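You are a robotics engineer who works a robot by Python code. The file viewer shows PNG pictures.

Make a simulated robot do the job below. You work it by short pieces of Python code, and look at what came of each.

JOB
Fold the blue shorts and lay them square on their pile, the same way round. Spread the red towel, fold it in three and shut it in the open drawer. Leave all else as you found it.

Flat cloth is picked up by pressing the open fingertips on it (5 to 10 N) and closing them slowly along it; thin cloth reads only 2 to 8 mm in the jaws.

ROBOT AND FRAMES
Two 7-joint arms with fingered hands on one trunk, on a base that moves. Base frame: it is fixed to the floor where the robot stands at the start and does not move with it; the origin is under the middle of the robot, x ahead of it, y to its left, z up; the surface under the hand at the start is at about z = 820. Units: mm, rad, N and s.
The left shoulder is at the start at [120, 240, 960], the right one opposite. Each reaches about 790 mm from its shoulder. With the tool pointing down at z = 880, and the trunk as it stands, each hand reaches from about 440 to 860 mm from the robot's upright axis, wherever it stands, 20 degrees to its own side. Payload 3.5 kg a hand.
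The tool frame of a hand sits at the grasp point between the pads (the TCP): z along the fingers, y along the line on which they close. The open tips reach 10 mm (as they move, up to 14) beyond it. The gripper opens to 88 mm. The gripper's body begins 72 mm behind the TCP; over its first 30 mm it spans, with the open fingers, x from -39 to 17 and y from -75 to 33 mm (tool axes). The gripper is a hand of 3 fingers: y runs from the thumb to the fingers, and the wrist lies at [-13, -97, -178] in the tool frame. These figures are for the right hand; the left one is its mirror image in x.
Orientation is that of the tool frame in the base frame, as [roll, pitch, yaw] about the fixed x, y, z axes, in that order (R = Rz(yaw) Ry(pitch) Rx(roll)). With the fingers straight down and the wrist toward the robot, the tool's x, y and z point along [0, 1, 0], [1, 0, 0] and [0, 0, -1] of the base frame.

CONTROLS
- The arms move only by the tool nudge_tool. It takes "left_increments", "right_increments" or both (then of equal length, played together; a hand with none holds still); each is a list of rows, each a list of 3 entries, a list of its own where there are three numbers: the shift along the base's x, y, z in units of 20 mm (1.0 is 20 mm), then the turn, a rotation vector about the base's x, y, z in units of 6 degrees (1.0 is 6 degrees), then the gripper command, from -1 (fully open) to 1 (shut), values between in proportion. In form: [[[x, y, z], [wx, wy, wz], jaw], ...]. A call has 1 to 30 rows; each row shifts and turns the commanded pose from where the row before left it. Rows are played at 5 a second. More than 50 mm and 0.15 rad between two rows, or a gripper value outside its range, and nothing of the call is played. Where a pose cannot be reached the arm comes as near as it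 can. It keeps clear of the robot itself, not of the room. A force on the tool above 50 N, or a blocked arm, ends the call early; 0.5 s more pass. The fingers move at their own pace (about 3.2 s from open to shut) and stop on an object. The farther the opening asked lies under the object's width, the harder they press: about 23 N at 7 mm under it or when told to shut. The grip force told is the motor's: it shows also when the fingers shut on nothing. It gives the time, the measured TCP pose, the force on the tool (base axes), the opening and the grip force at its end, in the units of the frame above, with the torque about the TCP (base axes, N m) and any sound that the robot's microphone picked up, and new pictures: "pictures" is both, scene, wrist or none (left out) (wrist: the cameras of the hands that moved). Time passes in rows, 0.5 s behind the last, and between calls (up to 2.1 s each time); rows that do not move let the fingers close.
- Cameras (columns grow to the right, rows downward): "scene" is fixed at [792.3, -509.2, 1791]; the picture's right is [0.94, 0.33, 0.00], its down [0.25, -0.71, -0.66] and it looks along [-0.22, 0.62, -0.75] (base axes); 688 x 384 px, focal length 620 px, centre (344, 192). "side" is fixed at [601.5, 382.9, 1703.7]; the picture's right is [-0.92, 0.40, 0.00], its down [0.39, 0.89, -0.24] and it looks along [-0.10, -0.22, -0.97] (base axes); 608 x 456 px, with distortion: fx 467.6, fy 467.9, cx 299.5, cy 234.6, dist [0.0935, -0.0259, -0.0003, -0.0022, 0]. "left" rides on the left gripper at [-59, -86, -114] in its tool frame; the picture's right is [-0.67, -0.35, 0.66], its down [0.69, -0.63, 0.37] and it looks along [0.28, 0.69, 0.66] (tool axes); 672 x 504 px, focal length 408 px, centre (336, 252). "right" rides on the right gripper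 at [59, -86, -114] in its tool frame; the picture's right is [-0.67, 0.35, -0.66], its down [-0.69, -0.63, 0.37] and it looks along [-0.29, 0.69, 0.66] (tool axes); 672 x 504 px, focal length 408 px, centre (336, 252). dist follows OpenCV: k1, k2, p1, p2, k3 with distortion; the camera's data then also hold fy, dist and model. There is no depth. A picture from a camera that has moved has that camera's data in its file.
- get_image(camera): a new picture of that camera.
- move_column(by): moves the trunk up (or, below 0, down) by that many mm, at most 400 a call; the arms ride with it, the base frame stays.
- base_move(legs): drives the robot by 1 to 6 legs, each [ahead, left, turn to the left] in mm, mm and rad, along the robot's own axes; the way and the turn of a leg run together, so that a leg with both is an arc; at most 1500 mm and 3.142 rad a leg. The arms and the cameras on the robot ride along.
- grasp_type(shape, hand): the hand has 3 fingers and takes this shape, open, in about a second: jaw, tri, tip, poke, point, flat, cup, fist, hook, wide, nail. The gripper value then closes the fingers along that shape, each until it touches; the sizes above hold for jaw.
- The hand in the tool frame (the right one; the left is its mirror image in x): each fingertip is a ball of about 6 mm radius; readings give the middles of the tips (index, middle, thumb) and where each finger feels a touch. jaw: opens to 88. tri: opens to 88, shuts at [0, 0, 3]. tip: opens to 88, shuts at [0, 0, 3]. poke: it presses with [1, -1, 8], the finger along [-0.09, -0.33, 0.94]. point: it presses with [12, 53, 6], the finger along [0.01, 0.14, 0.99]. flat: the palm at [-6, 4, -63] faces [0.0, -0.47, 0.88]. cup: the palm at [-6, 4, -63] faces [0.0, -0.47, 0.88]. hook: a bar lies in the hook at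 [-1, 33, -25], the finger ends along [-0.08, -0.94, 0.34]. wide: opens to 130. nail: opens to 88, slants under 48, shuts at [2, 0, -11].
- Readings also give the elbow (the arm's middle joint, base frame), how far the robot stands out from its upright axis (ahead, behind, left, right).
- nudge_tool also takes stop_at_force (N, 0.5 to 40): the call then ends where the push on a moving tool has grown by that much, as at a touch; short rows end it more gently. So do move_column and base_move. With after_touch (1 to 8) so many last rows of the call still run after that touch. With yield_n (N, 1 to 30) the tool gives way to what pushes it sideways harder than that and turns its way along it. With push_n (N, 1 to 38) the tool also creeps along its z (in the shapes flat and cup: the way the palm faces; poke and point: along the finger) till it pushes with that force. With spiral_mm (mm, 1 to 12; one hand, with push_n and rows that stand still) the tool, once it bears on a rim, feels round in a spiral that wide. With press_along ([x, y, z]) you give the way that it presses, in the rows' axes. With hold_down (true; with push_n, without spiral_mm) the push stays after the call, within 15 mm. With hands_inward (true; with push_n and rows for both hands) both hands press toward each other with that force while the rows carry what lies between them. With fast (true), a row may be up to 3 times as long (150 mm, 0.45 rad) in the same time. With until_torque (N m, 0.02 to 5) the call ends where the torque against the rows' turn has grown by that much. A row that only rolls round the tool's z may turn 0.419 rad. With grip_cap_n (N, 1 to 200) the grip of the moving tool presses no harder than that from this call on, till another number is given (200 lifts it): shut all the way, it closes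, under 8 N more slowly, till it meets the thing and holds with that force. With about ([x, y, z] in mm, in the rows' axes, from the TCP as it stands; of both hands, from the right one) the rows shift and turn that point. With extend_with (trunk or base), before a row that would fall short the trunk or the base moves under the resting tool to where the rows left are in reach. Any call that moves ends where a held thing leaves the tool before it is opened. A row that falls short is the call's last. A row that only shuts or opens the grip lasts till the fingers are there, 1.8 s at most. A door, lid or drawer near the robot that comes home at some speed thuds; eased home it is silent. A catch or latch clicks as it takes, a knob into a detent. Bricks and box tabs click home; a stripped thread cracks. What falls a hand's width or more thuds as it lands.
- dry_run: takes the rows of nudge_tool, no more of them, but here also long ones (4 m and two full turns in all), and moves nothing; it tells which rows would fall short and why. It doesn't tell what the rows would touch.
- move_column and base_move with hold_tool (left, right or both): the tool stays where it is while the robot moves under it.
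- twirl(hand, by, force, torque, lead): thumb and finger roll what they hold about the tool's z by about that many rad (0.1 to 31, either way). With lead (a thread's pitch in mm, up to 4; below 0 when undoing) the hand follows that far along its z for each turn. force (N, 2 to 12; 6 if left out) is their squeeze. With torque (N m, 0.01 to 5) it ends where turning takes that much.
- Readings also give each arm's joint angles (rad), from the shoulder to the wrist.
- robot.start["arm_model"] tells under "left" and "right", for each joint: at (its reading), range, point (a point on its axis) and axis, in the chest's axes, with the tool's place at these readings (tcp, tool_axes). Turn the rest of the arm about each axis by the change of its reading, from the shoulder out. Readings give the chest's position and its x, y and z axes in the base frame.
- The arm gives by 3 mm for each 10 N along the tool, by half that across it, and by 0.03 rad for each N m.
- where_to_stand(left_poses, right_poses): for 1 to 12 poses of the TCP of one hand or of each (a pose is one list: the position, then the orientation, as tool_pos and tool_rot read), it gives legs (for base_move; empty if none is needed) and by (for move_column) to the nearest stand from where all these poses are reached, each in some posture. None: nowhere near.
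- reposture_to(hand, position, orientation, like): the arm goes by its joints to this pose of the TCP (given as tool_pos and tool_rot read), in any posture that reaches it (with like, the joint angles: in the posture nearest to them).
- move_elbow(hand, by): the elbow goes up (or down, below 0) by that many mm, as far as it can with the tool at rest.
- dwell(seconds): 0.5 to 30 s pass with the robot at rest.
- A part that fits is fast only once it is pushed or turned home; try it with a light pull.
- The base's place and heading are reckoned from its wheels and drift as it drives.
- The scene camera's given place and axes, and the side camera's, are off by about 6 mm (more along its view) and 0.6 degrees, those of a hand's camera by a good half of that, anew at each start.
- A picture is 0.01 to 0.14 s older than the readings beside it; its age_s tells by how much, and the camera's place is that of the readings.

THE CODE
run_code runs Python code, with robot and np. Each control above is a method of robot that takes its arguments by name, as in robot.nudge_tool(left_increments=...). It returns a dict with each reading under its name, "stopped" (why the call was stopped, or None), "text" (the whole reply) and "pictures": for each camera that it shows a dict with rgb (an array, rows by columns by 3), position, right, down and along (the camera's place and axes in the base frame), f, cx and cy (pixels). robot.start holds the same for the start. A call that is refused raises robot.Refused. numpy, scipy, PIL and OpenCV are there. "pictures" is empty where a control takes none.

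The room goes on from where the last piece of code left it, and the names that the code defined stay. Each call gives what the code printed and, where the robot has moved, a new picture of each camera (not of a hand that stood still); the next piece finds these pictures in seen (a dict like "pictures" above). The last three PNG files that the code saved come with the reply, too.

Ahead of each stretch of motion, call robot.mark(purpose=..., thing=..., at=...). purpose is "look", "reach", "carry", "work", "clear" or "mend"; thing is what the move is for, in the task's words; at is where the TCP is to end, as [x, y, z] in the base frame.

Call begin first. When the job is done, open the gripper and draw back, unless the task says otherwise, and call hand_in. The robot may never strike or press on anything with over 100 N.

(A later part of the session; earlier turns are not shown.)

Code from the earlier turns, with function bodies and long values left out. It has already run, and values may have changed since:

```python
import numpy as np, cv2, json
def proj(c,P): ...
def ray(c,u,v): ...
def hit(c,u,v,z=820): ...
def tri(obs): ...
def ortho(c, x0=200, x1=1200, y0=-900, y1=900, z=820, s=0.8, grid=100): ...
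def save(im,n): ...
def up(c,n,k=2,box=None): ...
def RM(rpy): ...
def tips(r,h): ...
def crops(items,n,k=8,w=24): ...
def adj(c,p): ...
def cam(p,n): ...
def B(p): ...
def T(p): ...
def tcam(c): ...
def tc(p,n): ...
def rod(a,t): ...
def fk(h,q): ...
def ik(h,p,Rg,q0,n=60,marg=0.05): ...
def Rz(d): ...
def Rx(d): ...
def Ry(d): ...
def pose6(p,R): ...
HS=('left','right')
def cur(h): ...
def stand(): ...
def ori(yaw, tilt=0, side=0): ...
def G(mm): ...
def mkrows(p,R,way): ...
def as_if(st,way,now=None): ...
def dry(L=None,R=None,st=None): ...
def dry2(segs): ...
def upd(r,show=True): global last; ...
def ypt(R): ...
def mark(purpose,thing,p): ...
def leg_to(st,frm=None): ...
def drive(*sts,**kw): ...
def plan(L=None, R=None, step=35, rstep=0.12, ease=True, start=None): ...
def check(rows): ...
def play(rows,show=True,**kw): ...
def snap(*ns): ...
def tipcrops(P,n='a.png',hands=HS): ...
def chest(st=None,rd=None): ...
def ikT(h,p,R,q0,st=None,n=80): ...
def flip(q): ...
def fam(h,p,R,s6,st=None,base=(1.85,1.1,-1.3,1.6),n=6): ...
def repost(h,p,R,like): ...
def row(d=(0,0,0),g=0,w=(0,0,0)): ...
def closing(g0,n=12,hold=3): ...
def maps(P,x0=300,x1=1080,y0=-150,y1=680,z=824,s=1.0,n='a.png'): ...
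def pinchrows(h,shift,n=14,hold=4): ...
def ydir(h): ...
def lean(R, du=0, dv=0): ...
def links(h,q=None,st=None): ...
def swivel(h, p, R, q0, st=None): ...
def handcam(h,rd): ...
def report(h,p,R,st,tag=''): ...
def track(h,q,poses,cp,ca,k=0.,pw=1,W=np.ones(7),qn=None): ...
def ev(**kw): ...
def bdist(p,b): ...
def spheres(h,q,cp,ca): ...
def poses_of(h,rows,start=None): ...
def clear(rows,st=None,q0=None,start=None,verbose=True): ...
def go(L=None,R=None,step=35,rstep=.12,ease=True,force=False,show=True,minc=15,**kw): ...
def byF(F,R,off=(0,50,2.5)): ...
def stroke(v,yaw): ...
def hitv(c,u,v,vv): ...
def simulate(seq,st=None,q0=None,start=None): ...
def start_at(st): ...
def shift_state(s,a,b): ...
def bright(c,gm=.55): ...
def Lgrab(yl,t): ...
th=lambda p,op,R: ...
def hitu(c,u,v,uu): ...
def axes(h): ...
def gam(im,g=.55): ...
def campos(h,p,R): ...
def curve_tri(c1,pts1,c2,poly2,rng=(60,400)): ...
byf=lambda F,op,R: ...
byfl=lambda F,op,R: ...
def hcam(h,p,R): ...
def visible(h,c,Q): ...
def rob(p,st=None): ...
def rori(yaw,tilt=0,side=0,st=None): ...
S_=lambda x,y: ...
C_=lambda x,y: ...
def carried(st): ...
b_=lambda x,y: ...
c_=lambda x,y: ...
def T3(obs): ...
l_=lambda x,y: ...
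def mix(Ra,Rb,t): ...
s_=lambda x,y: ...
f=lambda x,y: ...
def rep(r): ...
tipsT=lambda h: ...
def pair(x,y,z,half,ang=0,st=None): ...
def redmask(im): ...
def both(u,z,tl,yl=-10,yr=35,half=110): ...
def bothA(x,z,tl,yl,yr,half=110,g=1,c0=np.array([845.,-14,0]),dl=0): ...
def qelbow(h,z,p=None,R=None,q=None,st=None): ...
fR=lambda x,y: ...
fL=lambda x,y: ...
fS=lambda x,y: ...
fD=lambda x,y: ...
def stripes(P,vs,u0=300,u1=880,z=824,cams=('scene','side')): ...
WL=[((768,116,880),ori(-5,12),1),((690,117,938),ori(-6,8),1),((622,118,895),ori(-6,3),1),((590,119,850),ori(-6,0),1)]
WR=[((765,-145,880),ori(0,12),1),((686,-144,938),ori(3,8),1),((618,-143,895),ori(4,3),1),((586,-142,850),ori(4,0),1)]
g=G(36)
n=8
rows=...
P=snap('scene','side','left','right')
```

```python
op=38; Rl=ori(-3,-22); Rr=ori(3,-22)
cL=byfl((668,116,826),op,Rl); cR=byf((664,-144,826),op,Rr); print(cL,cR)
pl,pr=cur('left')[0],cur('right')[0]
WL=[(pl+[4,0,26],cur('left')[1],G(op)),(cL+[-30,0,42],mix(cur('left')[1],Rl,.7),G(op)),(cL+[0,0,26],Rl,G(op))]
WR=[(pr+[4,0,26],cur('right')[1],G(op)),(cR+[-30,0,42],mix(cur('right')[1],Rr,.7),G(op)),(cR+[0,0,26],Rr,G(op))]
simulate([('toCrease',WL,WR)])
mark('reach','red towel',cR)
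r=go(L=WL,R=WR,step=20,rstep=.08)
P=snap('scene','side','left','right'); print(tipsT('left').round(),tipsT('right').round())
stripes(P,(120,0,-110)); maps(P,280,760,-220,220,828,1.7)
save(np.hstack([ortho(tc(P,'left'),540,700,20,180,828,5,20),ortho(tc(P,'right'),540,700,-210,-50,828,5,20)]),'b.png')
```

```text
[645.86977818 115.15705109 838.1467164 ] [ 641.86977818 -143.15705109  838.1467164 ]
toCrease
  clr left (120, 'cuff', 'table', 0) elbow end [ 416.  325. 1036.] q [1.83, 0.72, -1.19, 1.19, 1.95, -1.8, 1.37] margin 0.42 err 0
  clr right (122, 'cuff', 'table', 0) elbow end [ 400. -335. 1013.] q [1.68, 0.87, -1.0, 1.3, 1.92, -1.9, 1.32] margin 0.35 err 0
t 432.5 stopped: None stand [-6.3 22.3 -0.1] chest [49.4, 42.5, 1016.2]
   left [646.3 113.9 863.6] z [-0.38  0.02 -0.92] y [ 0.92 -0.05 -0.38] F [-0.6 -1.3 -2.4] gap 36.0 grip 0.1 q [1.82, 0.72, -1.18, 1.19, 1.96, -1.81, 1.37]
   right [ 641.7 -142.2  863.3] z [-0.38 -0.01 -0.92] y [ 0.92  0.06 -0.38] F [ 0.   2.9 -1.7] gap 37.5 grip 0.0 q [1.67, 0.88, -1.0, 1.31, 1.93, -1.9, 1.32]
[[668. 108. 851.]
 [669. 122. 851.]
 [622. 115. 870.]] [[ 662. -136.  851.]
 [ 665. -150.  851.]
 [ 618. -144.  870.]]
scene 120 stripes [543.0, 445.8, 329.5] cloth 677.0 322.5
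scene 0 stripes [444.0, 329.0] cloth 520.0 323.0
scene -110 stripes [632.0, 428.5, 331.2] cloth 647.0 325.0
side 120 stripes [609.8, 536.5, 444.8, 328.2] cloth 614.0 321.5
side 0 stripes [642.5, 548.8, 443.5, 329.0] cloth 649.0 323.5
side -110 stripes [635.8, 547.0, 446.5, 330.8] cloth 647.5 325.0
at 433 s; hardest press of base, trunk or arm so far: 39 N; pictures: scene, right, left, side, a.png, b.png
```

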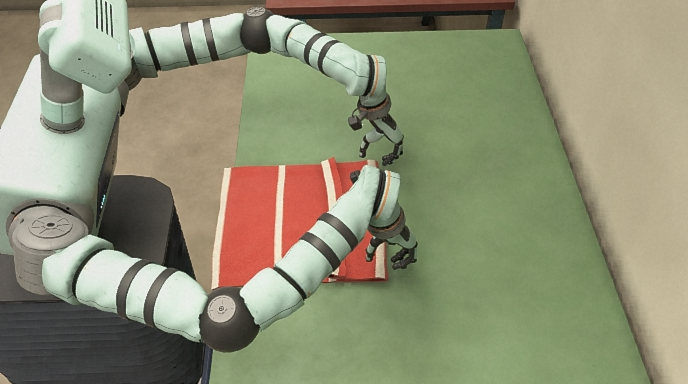

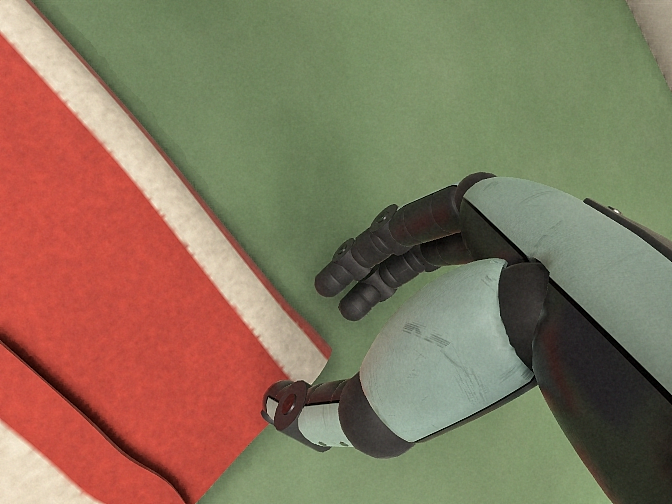

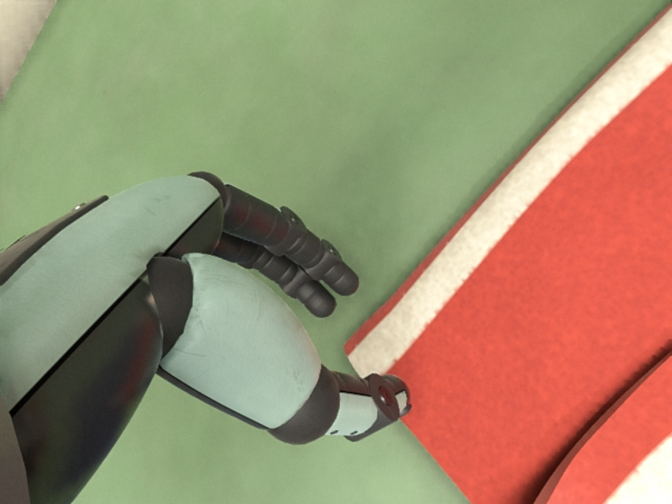

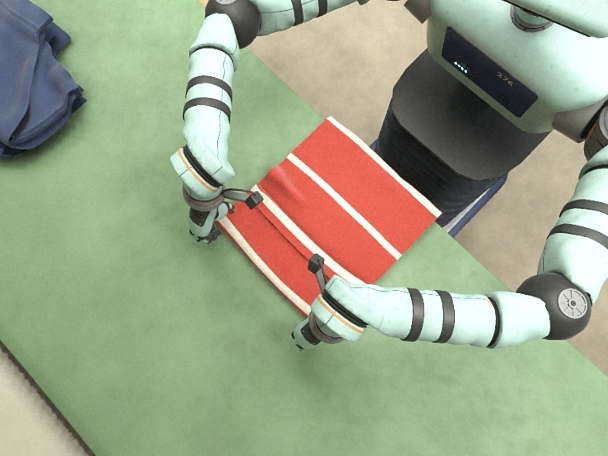

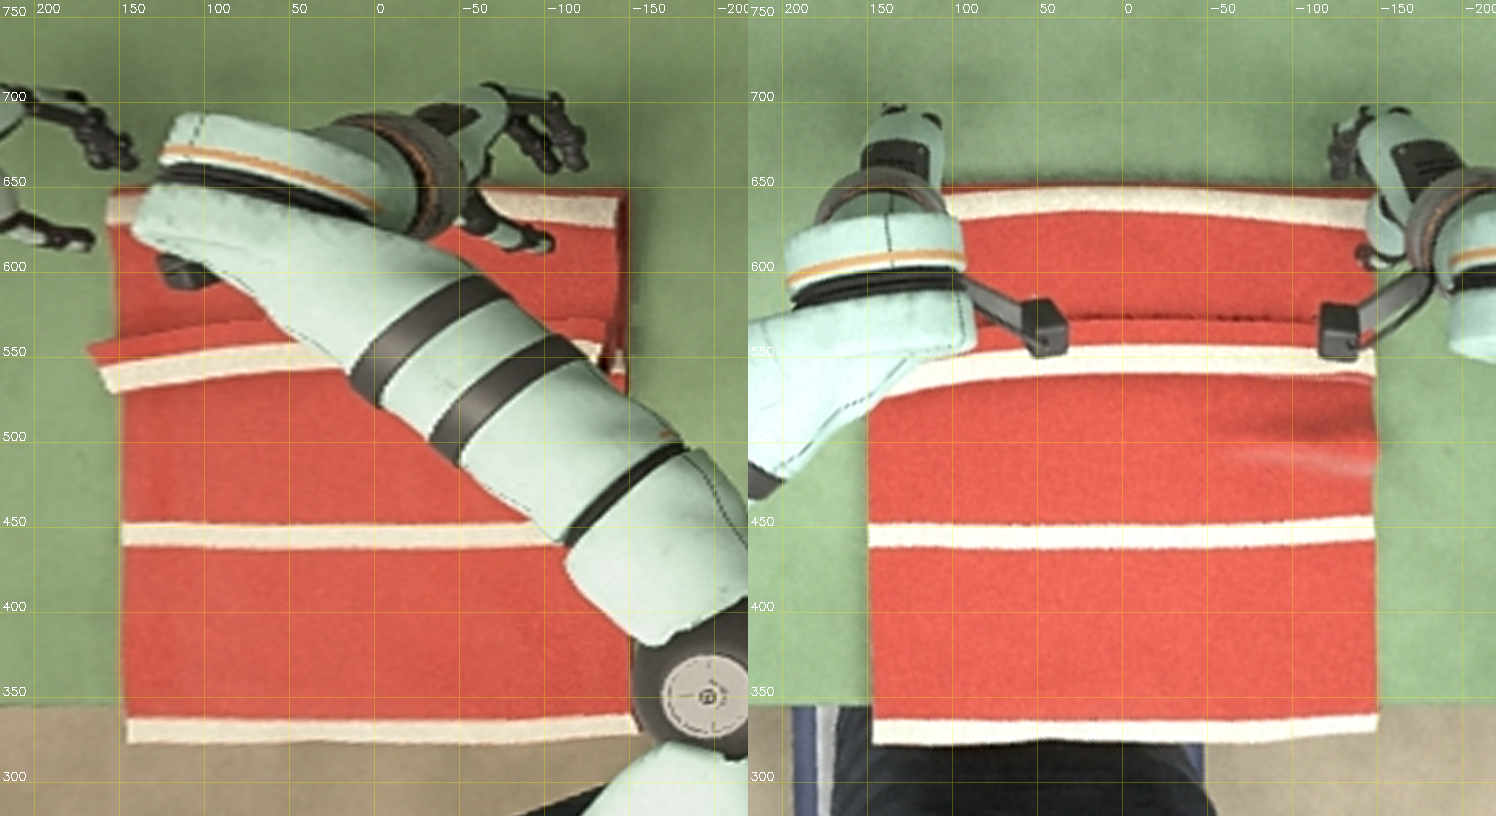

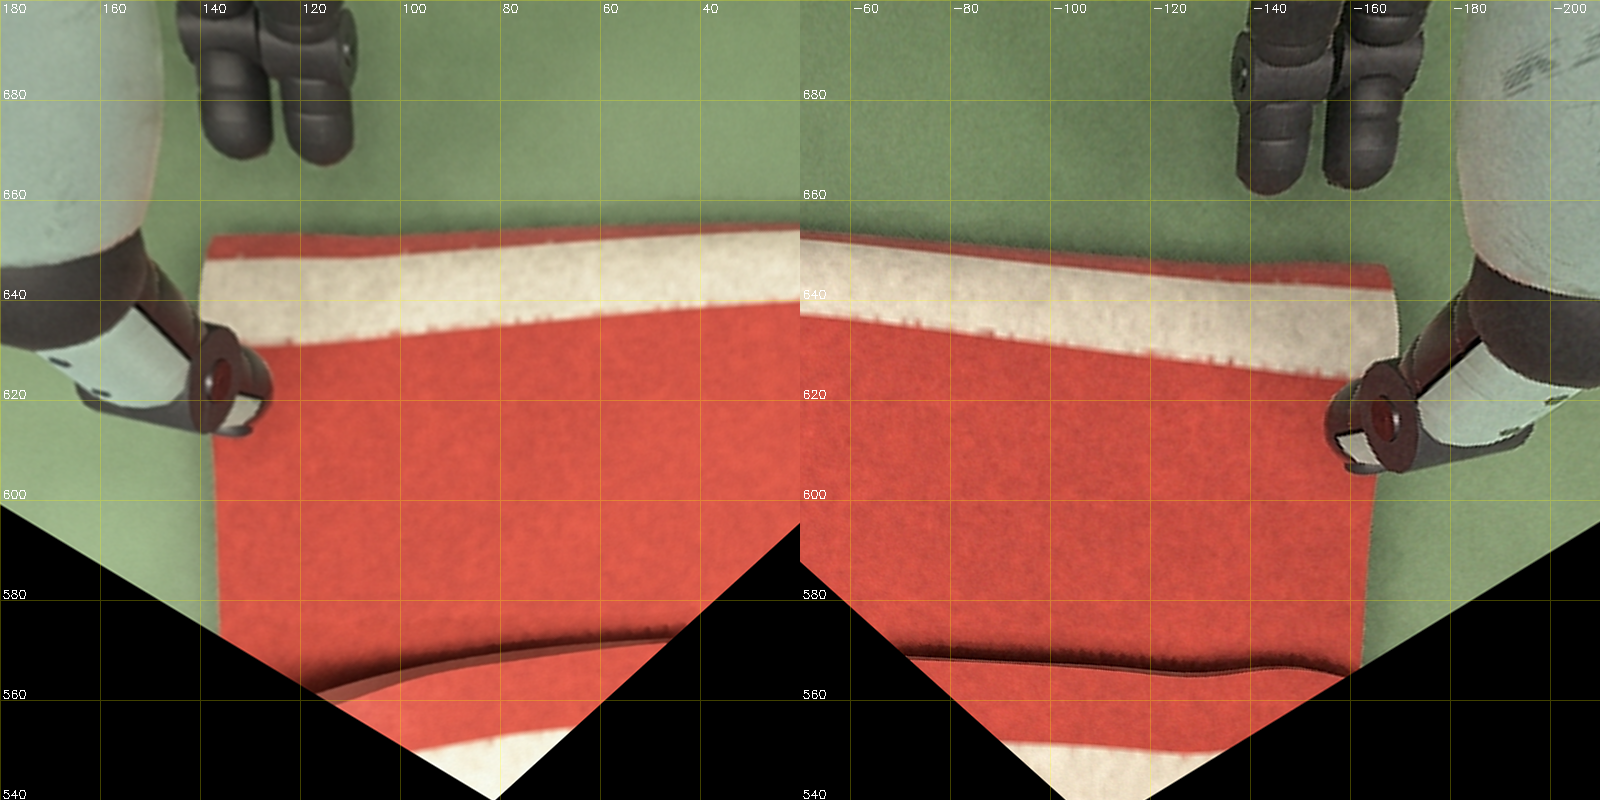

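```python
op=37; Rl=ori(-2,-11); Rr=ori(2,-11)
cL=byfl((670,115,826),op,Rl); cR=byf((664,-143,826),op,Rr); print(cL,cR)
mark('reach','red towel',cR)
r=go(L=[(cL+[0,0,5],Rl,G(op))],R=[(cR+[0,0,7],Rr,G(op))],step=10,rstep=.06,show=False)
r=play({h:[row(g=G(op))]*4 for h in HS},push_n=8,press_along=[0,0,-1]); print(tipsT('left').round(1),tipsT('right').round(1))
print([l for l in r['text'].split('\n') if 'feel' in l or 'touch' in l])
r=play({h:pinchrows(h,-13*ydir(h)+[0,0,-1.5],n=11,hold=3) for h in HS},push_n=8,press_along=[0,0,-1])
P=snap('scene','side','left','right'); print(tipsT('left').round(1),tipsT('right').round(1))
stripes(P,(120,0,-110)); maps(P,280,760,-220,220,828,1.7)
```

```text
[646.46706382 113.82056915 833.61970194] [ 640.46706382 -141.82056915  833.61970194]
t 435.5 stopped: None stand [-6.3 22.3 -0.1] chest [47.2, 41.9, 1016.7]
   left [647.  114.4 833. ] z [-0.18  0.   -0.98] y [ 0.98 -0.04 -0.18] F [1.  0.5 8.7] gap 36.9 grip 0.0 q [1.72, 0.8, -1.19, 1.44, 1.64, -1.61, 1.49]
   right [ 640.9 -142.   834.8] z [-0.18 -0.01 -0.98] y [ 0.98  0.03 -0.18] F [2.9 1.2 9.5] gap 37.3 grip 0.0 q [1.54, 0.95, -0.98, 1.56, 1.62, -1.7, 1.41]
  > left_touch: [[-8.0, 25.0, 9.8], -, -]
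  > right_touch: [[8.4, 25.1, 9.3], [-5.7, 22.8, 10.0], -]
[[669.9 108.  825.6]
 [671.5 123.2 825.7]
 [622.  114.9 834.5]] [[ 663.5 -136.   827.3]
 [ 664.1 -150.5  827.5]
 [ 616.  -142.9  836.7]]
['left_touch: [[-8.0, 25.0, 9.8], -, -]', 'right_touch: [[8.4, 25.1, 9.3], [-5.7, 22.8, 10.0], -]']
t 438.8 stopped: None stand [-6.3 22.3 -0.1] chest [47.2, 41.8, 1016.4]
   left [633.8 115.2 830.3] z [-0.19  0.01 -0.98] y [ 0.98 -0.04 -0.19] F [1.8 3.8 8.4] gap 5.9 grip 23.5 q [1.72, 0.83, -1.2, 1.51, 1.65, -1.63, 1.54]
   right [ 627.3 -143.5  832.2] z [-0.18 -0.01 -0.98] y [ 0.98  0.03 -0.18] F [ 3.2 -1.5  7.7] gap 7.0 grip 23.3 q [1.53, 0.98, -0.98, 1.62, 1.64, -1.72, 1.45]
  > left_touch: [[-2.8, 9.3, 10.3], -, -]
  > right_touch: [[3.7, 10.0, 10.3], -, -]
[[641.4 109.8 825.9]
 [639.2 124.8 828.3]
 [630.3 111.6 830.8]] [[ 634.3 -136.3  828.1]
 [ 635.3 -153.1  828.3]
 [ 622.8 -141.3  833.9]]
scene 120 stripes [548.5, 444.5, 327.8] cloth 627.5 321.0
scene 0 stripes [639.2, 498.0, 443.8, 328.8] cloth 643.0 323.0
scene -110 stripes [549.0, 330.0] cloth 608.0 324.0
side 120 stripes [530.0, 443.5, 327.0] cloth 533.5 320.5
side 0 stripes [637.2, 545.5, 443.0, 328.5] cloth 641.0 323.5
side -110 stripes [628.2, 545.5, 444.2, 329.8] cloth 631.5 324.5
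at 439 s; hardest press of base, trunk or arm so far: 39 N; pictures: scene, right, left, side, a.png
```

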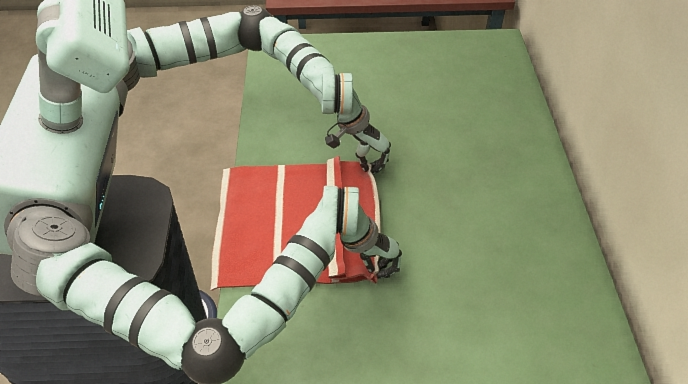

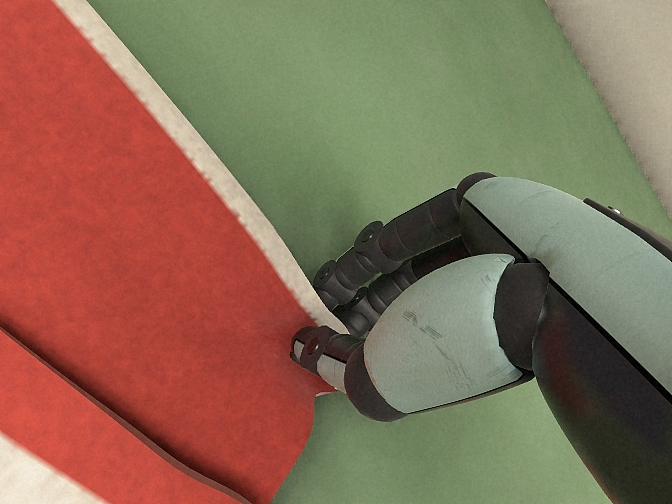

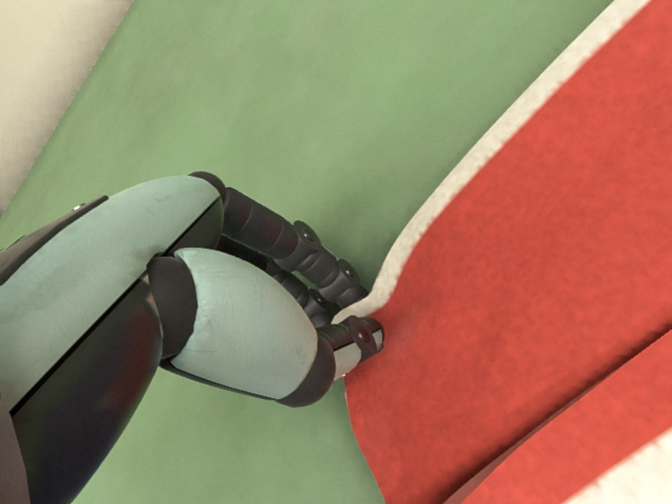

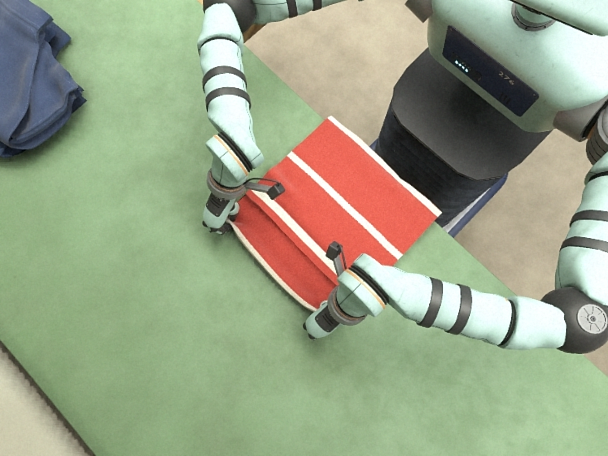

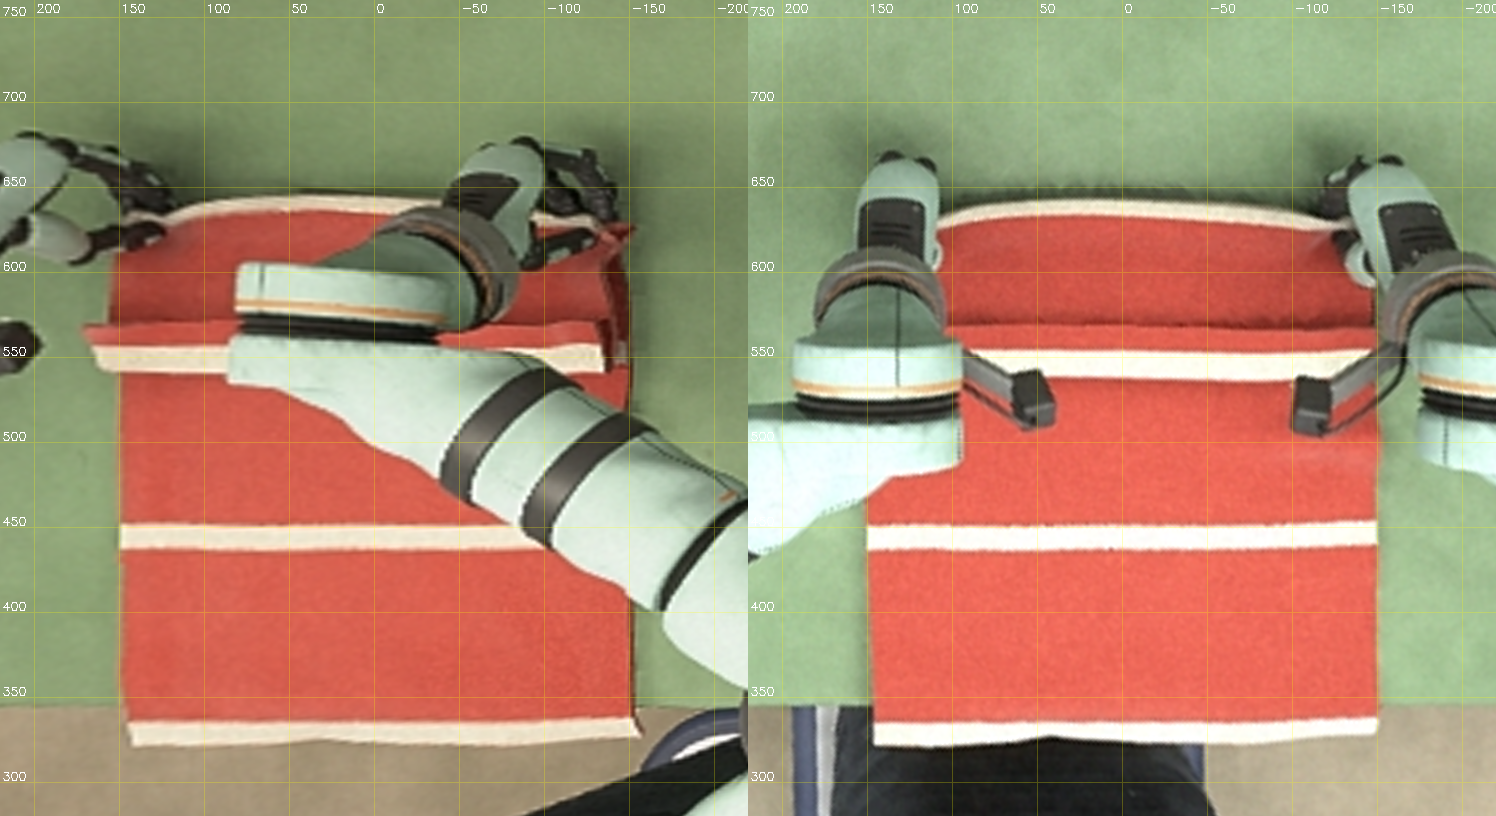

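```python
WL=[((640,116,865),ori(-2,-8),1),((615,118,930),ori(-4,-3),1),((565,119,978),ori(-5,0),1)]
WR=[((634,-144,866),ori(2,-8),1),((610,-143,930),ori(4,-3),1),((561,-142,978),ori(5,0),1)]
mark('mend','red towel',WR[-1][0])
r=go(L=WL,R=WR,step=17)
P=snap('scene','side','left','right')
stripes(P,(120,0,-110)); up(P['scene'],'a.png',4,(200,80,420,310))
```

```text
t 441.9 stopped: None stand [-6.3 22.3 -0.1] chest [49.0, 42.4, 1016.2]
   left [564.3 118.3 972.8] z [ 0. -0. -1.] y [ 1.   -0.09  0.  ] F [ 0.3 -1.6 -1.7] gap 3.7 grip 23.2 q [1.96, 1.06, -1.14, 1.92, 1.84, -1.82, 1.79]
   right [ 560.8 -141.   973.2] z [-0.01 -0.   -1.  ] y [ 1.    0.09 -0.01] F [ 2.1  2.1 -2. ] gap 2.9 grip 23.0 q [1.75, 1.22, -0.91, 1.98, 1.87, -1.88, 1.66]
scene 120 stripes [558.2, 327.8] cloth 572.5 321.0
scene 0 stripes [534.5, 445.0] cloth 536.5 324.5
scene -110 stripes [445.5] cloth 531.0 403.5
side 120 stripes [] cloth None None
side 0 stripes [527.5, 444.2, 328.5] cloth 548.0 323.5
side -110 stripes [530.5, 444.5, 329.2] cloth 544.5 324.0
at 443 s; hardest press of base, trunk or arm so far: 39 N; pictures: scene, right, left, side, a.png
```

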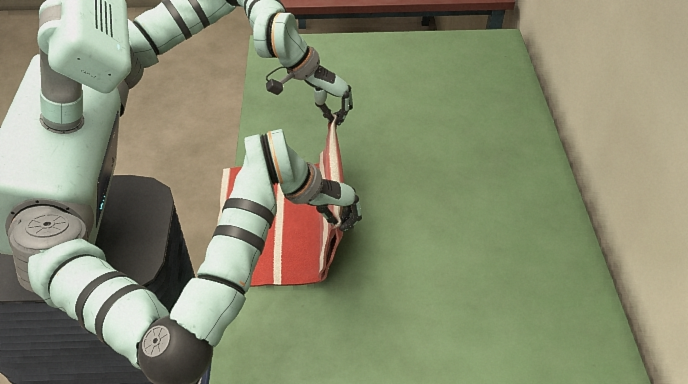

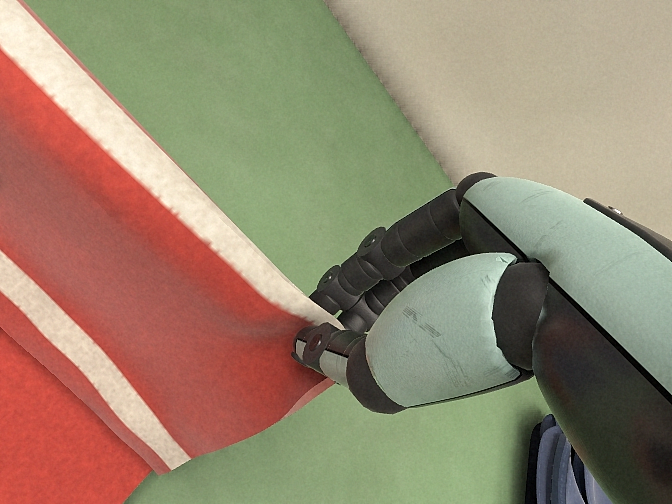

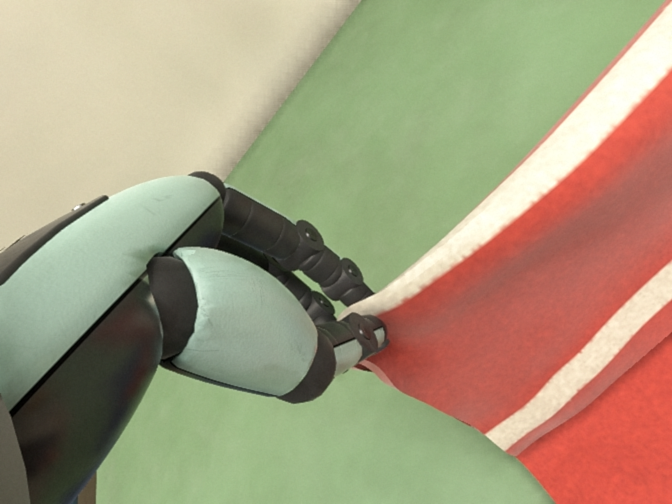

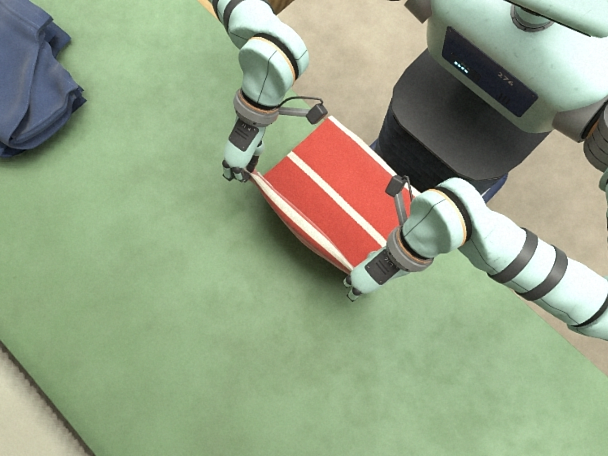

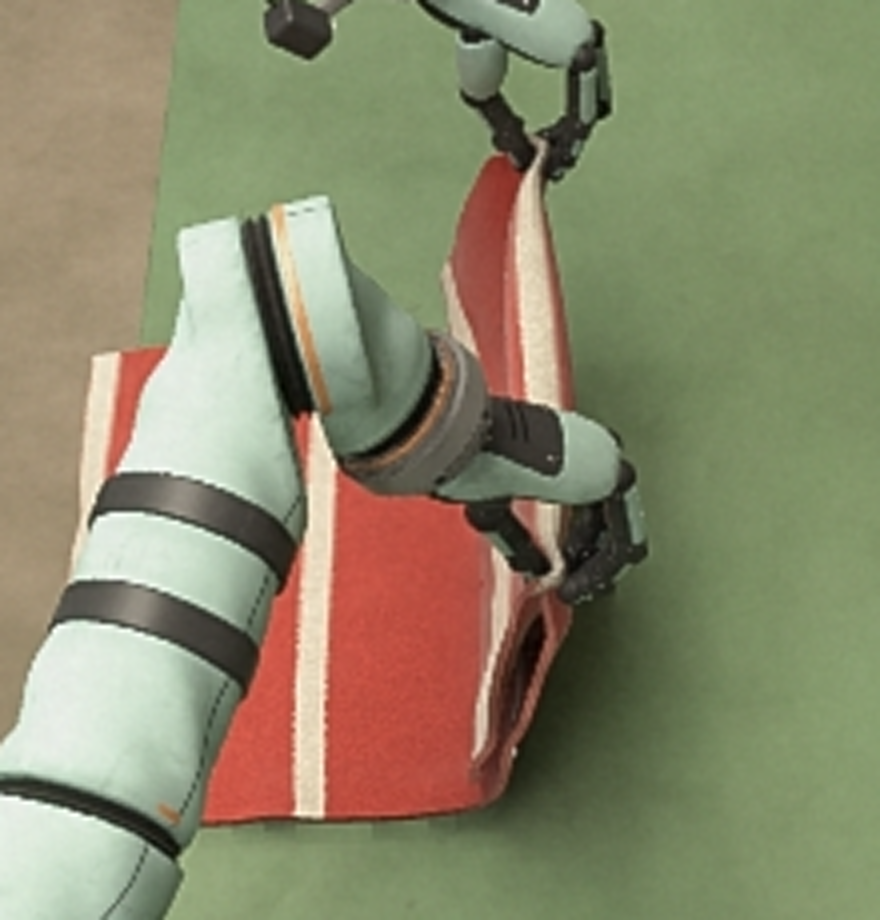

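```python
WL=[((492,120,966),ori(-5,0),1),((505,120,940),ori(-5,0),1),((570,118,885),ori(-4,-4),1),((615,117,846),ori(-3,-8),1)]
WR=[((488,-140,966),ori(5,0),1),((501,-140,940),ori(5,0),1),((565,-142,885),ori(4,-4),1),((610,-143,847),ori(3,-8),1)]
mark('mend','red towel',WR[-1][0])
r=go(L=WL,R=WR,step=15)
P=snap('scene','side','left','right')
stripes(P,(120,0,-110)); maps(P,280,760,-220,220,828,1.7)
```

```text
t 447.3 stopped: None stand [-6.3 22.3 -0.1] chest [48.3, 42.2, 1017.9]
   left [615.2 117.3 845.7] z [-0.14  0.01 -0.99] y [ 0.99 -0.05 -0.14] F [-1.1  0.1 -1.4] gap 1.0 grip 22.1 q [1.74, 0.9, -1.22, 1.66, 1.63, -1.63, 1.61]
   right [ 610.3 -143.5  847.2] z [-0.13 -0.   -0.99] y [ 0.99  0.05 -0.13] F [ 0.7  2.  -2.1] gap 2.8 grip 23.0 q [1.52, 1.04, -0.98, 1.76, 1.62, -1.7, 1.5]
scene 120 stripes [516.2, 446.5, 327.8] cloth 616.0 321.0
scene 0 stripes [613.8, 445.0, 328.2] cloth 617.5 322.5
scene -110 stripes [518.2, 329.2] cloth 596.0 323.5
side 120 stripes [485.0, 326.8] cloth 488.5 320.0
side 0 stripes [610.5, 512.5, 444.5, 328.5] cloth 614.5 323.5
side -110 stripes [605.0, 513.8, 444.8, 329.2] cloth 608.5 324.0
at 447 s; hardest press of base, trunk or arm so far: 39 N; pictures: scene, right, left, side, a.png
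```

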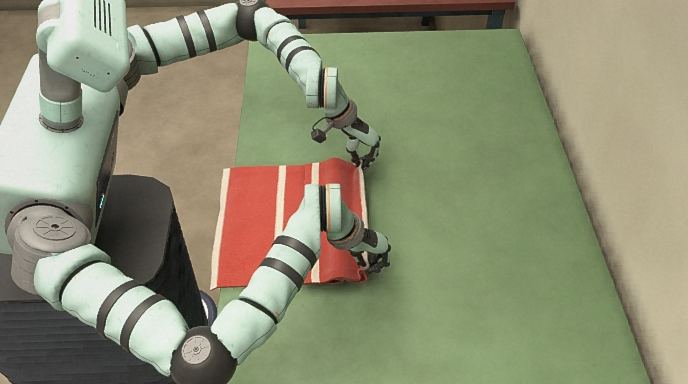

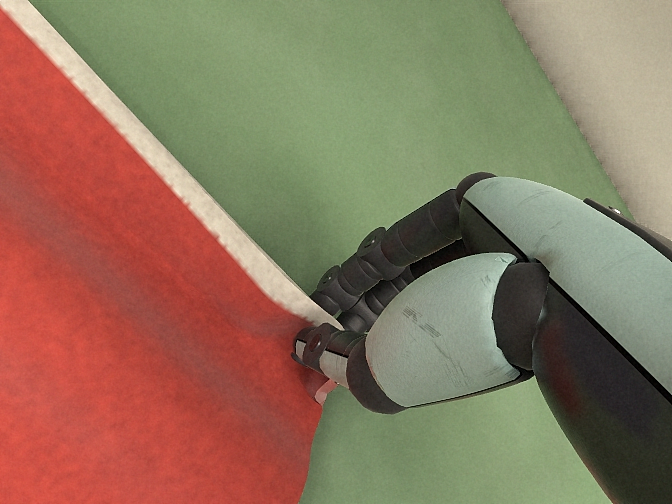

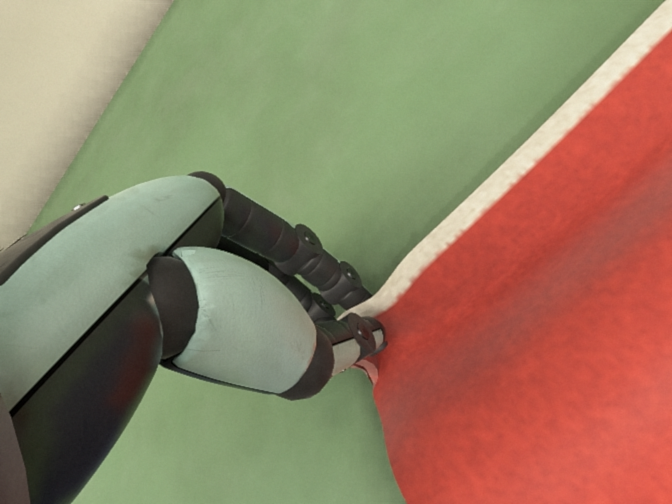

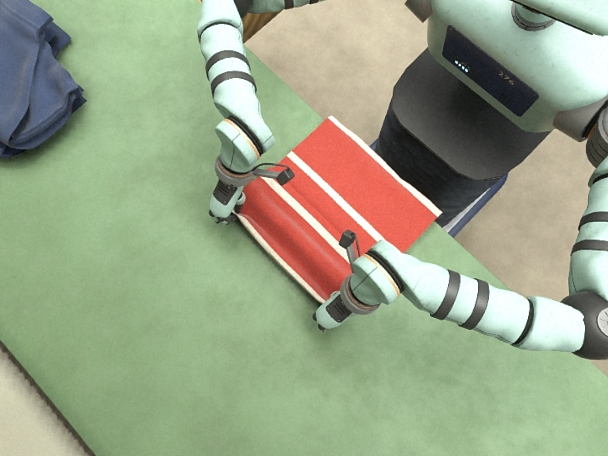

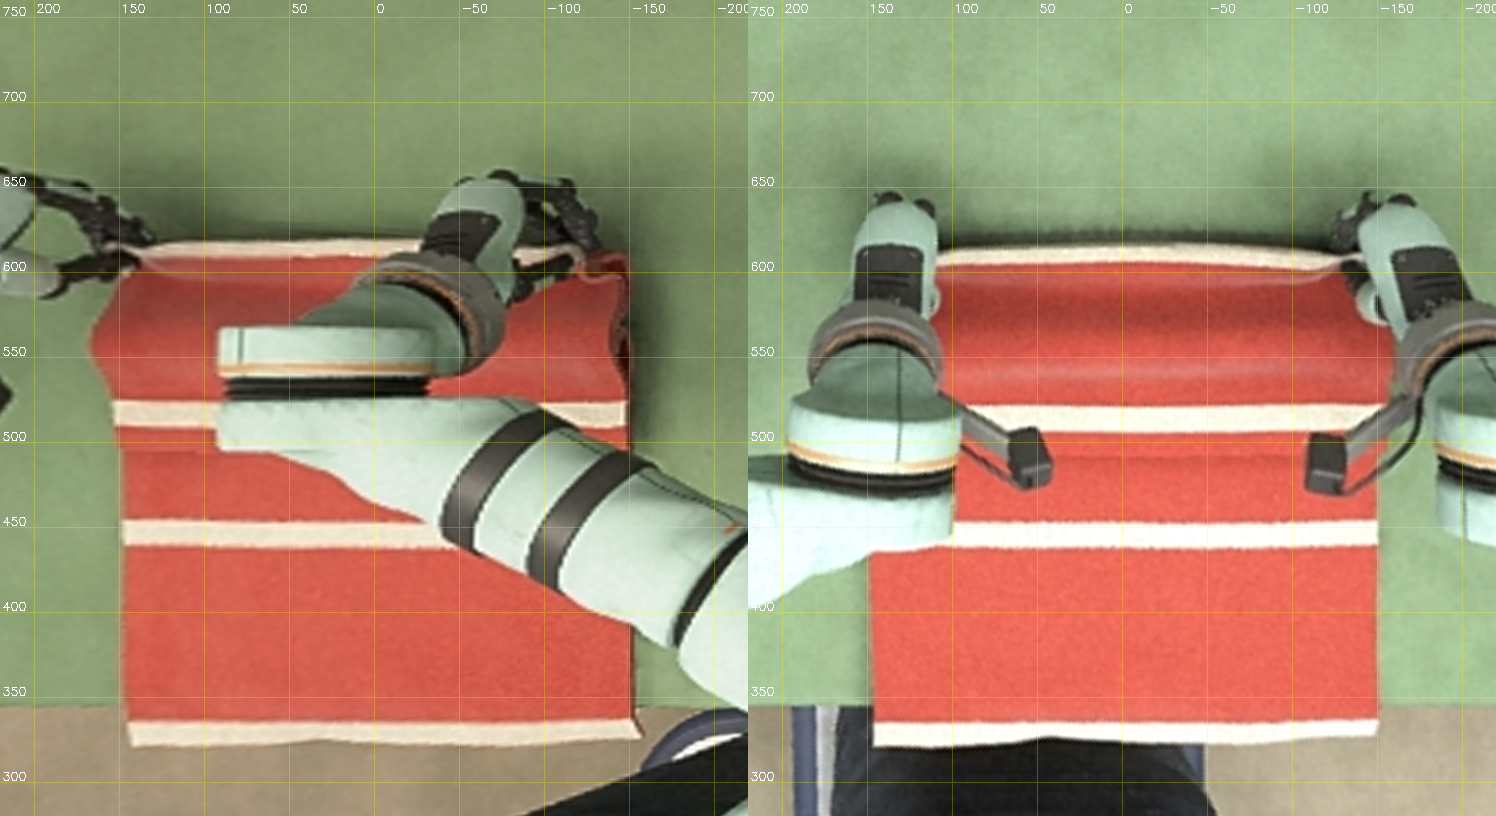

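```python
Rl=cur('left')[1]; Rr=cur('right')[1]
mark('mend','red towel',(612,-143,850))
r=go(L=[((678,116,843),Rl,1)],R=[((673,-144,845),Rr,1)],step=14,show=False)
P=snap('scene','side'); stripes(P,(0,-110),cams=('side',)); maps(P,280,760,-220,220,828,1.7,'b.png')
r=go(L=[((650,117,862),ori(-3,-4),1),((612,117,852),ori(-3,0),1)],R=[((645,-143,863),ori(3,-4),1),((607,-143,853),ori(3,0),1)],step=12)
P=snap('scene','side','left','right')
stripes(P,(120,0,-110)); maps(P,280,760,-220,220,828,1.7)
```

```text
side 0 stripes [673.5, 560.0, 456.0, 335.8] cloth 677.0 328.5
side -110 stripes [670.0, 459.5, 339.0] cloth 674.0 331.5
t 451.2 stopped: None stand [-6.3 22.3 -0.1] chest [48.3, 42.3, 1017.9]
   left [612.  117.3 851.8] z [-0. -0. -1.] y [ 1.   -0.05 -0.  ] F [ 3.   0.1 -0.2] gap 1.0 grip 23.0 q [1.71, 0.94, -1.21, 1.8, 1.47, -1.61, 1.72]
   right [ 607.  -143.6  853.5] z [-0.01  0.   -1.  ] y [ 1.    0.05 -0.01] F [ 2.   1.7 -1. ] gap 2.8 grip 23.6 q [1.48, 1.09, -0.96, 1.88, 1.48, -1.65, 1.56]
scene 120 stripes [456.0, 336.0] cloth 639.0 329.0
scene 0 stripes [605.5, 438.0, 337.0] cloth 642.5 330.0
scene -110 stripes [340.0] cloth 595.0 333.0
side 120 stripes [438.2, 334.5] cloth 637.0 327.5
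side 0 stripes [600.8, 558.5, 455.5, 335.8] cloth 641.5 328.5
side -110 stripes [598.0, 558.0, 338.8] cloth 636.5 331.0
at 451 s; hardest press of base, trunk or arm so far: 39 N; pictures: scene, right, left, side, b.png, a.png
```

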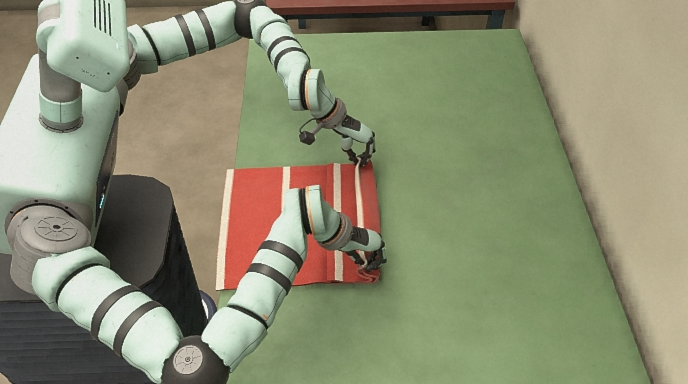

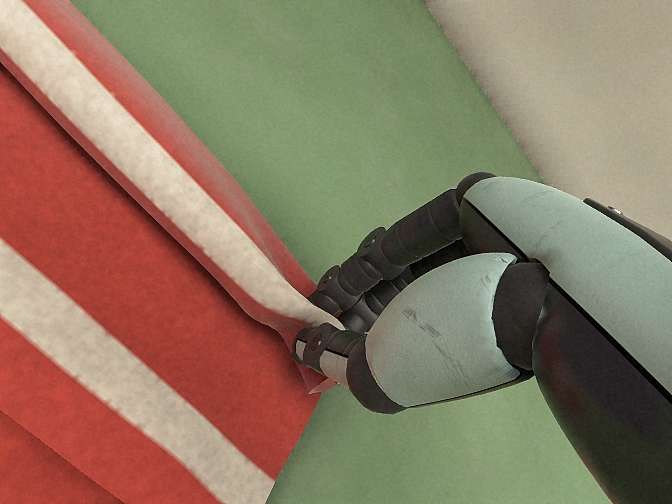

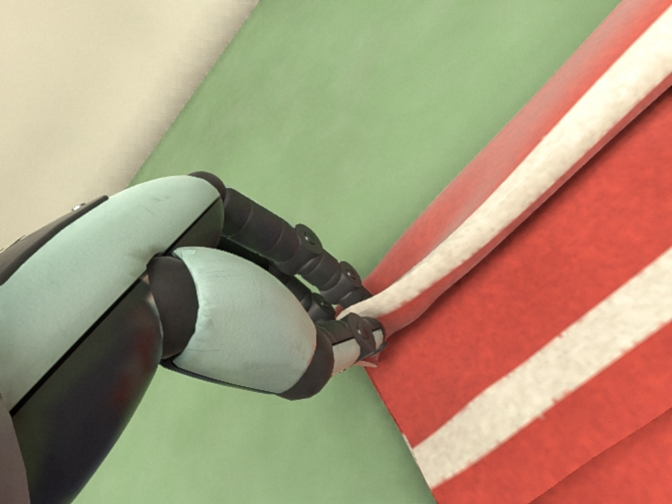

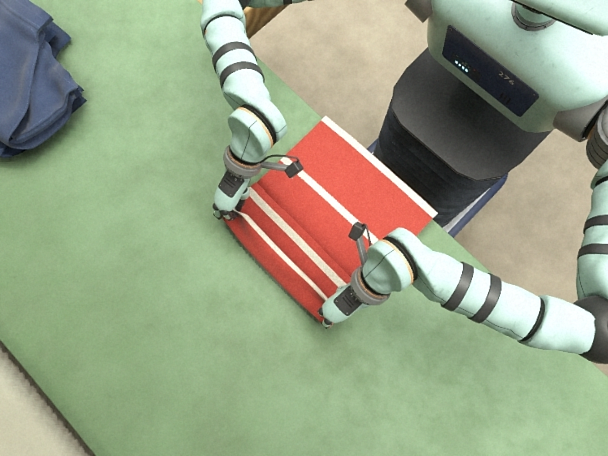

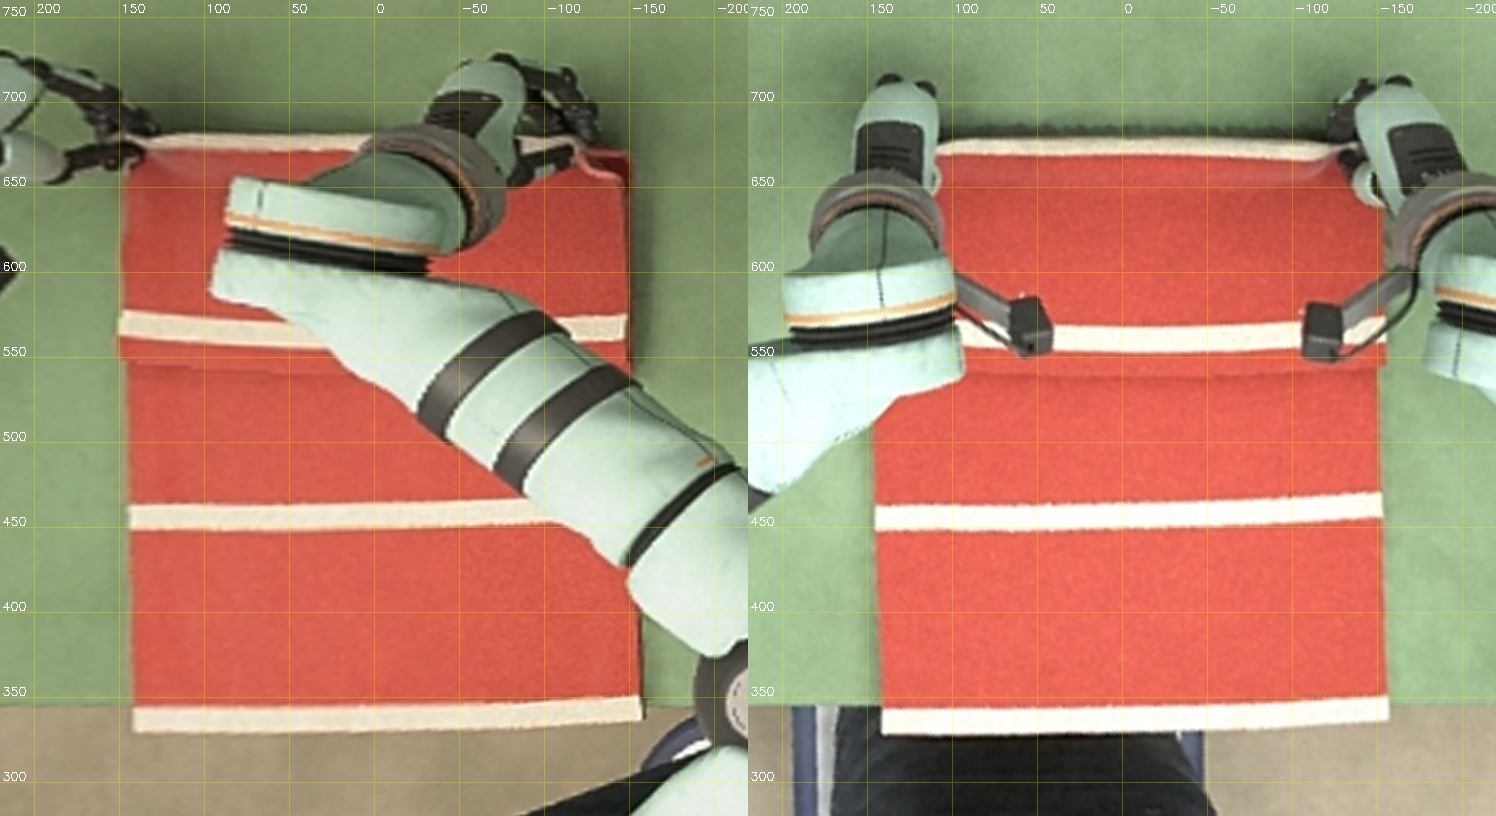

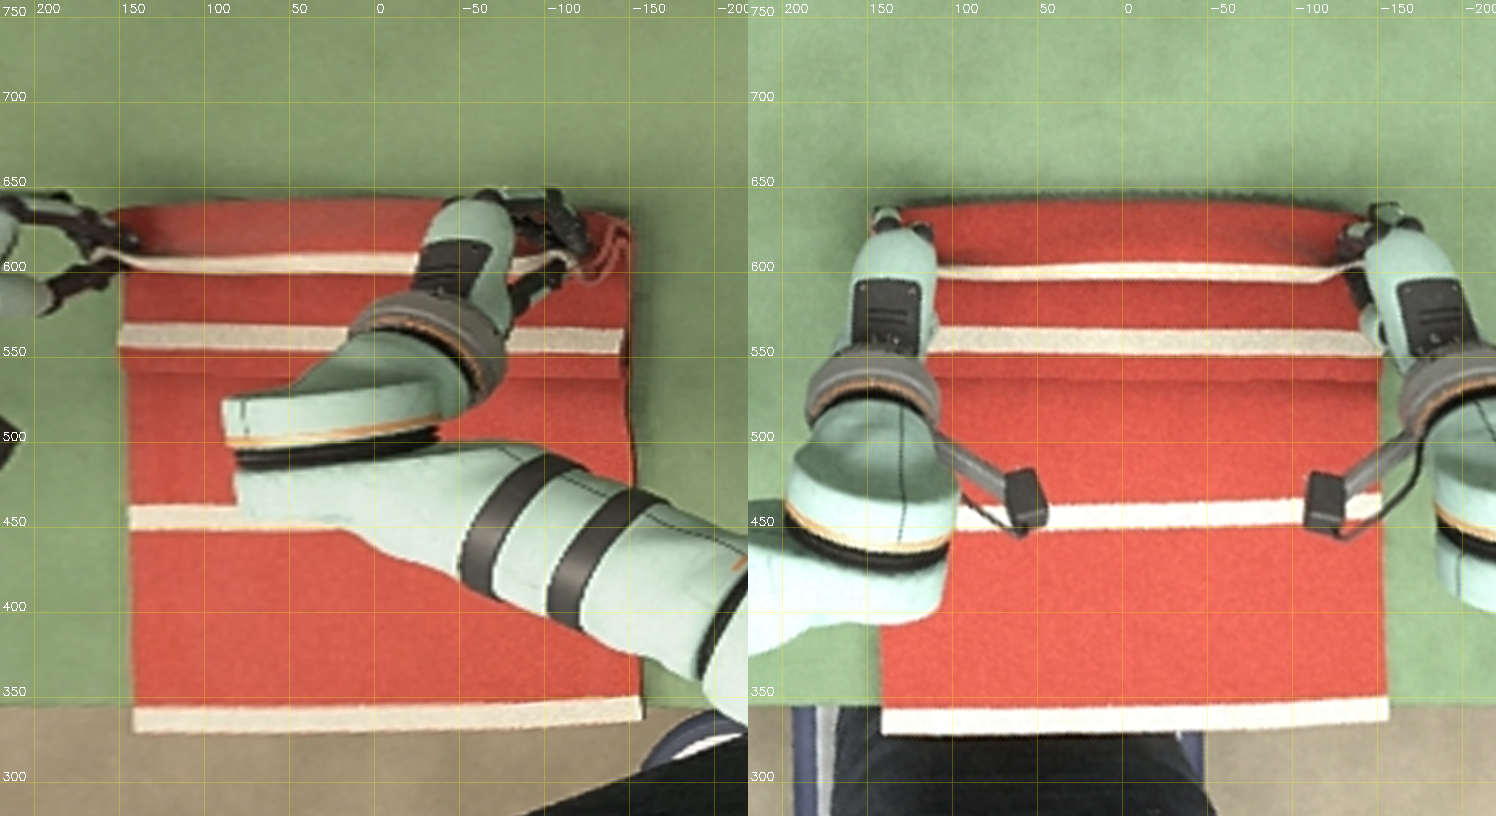

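```python
WL=[((565,118,872),ori(-4,5),1),((516,119,850),ori(-6,12),1)]; WR=[((560,-142,873),ori(4,5),1),((512,-141,851),ori(6,12),1)]
simulate([('on',WL,WR)])
mark('mend','red towel',WR[-1][0])
r=go(L=WL,R=WR,step=13,show=False)
g=G(30)
r=play({h:[row(g=x) for x in np.linspace(1,g,6)[1:]]+[row(g=g)]+[row((0,0,8),g,(0,3,0))]*4 for h in HS})
P=snap('scene','side','left','right'); print(tipsT('left').round(),tipsT('right').round())
stripes(P,(120,0,-110)); maps(P,280,760,-220,220,832,1.7)
save(np.hstack([ortho(tc(P,'left'),450,610,20,180,834,5,20),ortho(tc(P,'right'),450,610,-210,-50,834,5,20)]),'b.png')
```

```text
on
  clr left (98, 'cam', 'table', 4) elbow end [ 367.  431. 1024.] q [1.65, 1.08, -1.26, 2.32, 1.24, -1.78, 2.13] margin 0.19 err 0
  clr right (99, 'cam', 'table', 4) elbow end [ 313. -446.  995.] q [1.34, 1.27, -0.95, 2.4, 1.21, -1.69, 1.89] margin 0.11 err 0
t 457.5 stopped: None stand [-6.3 22.3 -0.1] chest [48.1, 42.1, 1017.9]
   left [515.8 119.  882.1] z [ 0.   -0.02 -1.  ] y [ 1.  -0.1  0. ] F [ 0.2 -0.8 -1.7] gap 29.3 grip 0.1 q [1.76, 1.1, -1.19, 2.19, 1.6, -1.74, 1.98]
   right [ 511.8 -141.   882.7] z [ 0.    0.02 -1.  ] y [0.99 0.1  0.  ] F [ 0.9  1.3 -1.8] gap 30.0 grip 0.1 q [1.5, 1.28, -0.93, 2.27, 1.61, -1.75, 1.8]
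[[536. 112. 879.]
 [537. 126. 878.]
 [495. 121. 880.]] [[ 533. -133.  880.]
 [ 534. -149.  880.]
 [ 490. -144.  881.]]
scene 120 stripes [500.0, 370.2, 336.0] cloth 590.5 329.0
scene 0 stripes [] cloth 594.5 506.0
scene -110 stripes [498.2, 456.5] cloth 589.5 387.0
side 120 stripes [] cloth 588.5 413.0
side 0 stripes [498.0, 455.0, 335.8] cloth 593.0 328.5
side -110 stripes [495.0, 458.2, 339.0] cloth 588.5 331.5
at 458 s; hardest press of base, trunk or arm so far: 39 N; pictures: scene, right, left, side, a.png, b.png
```

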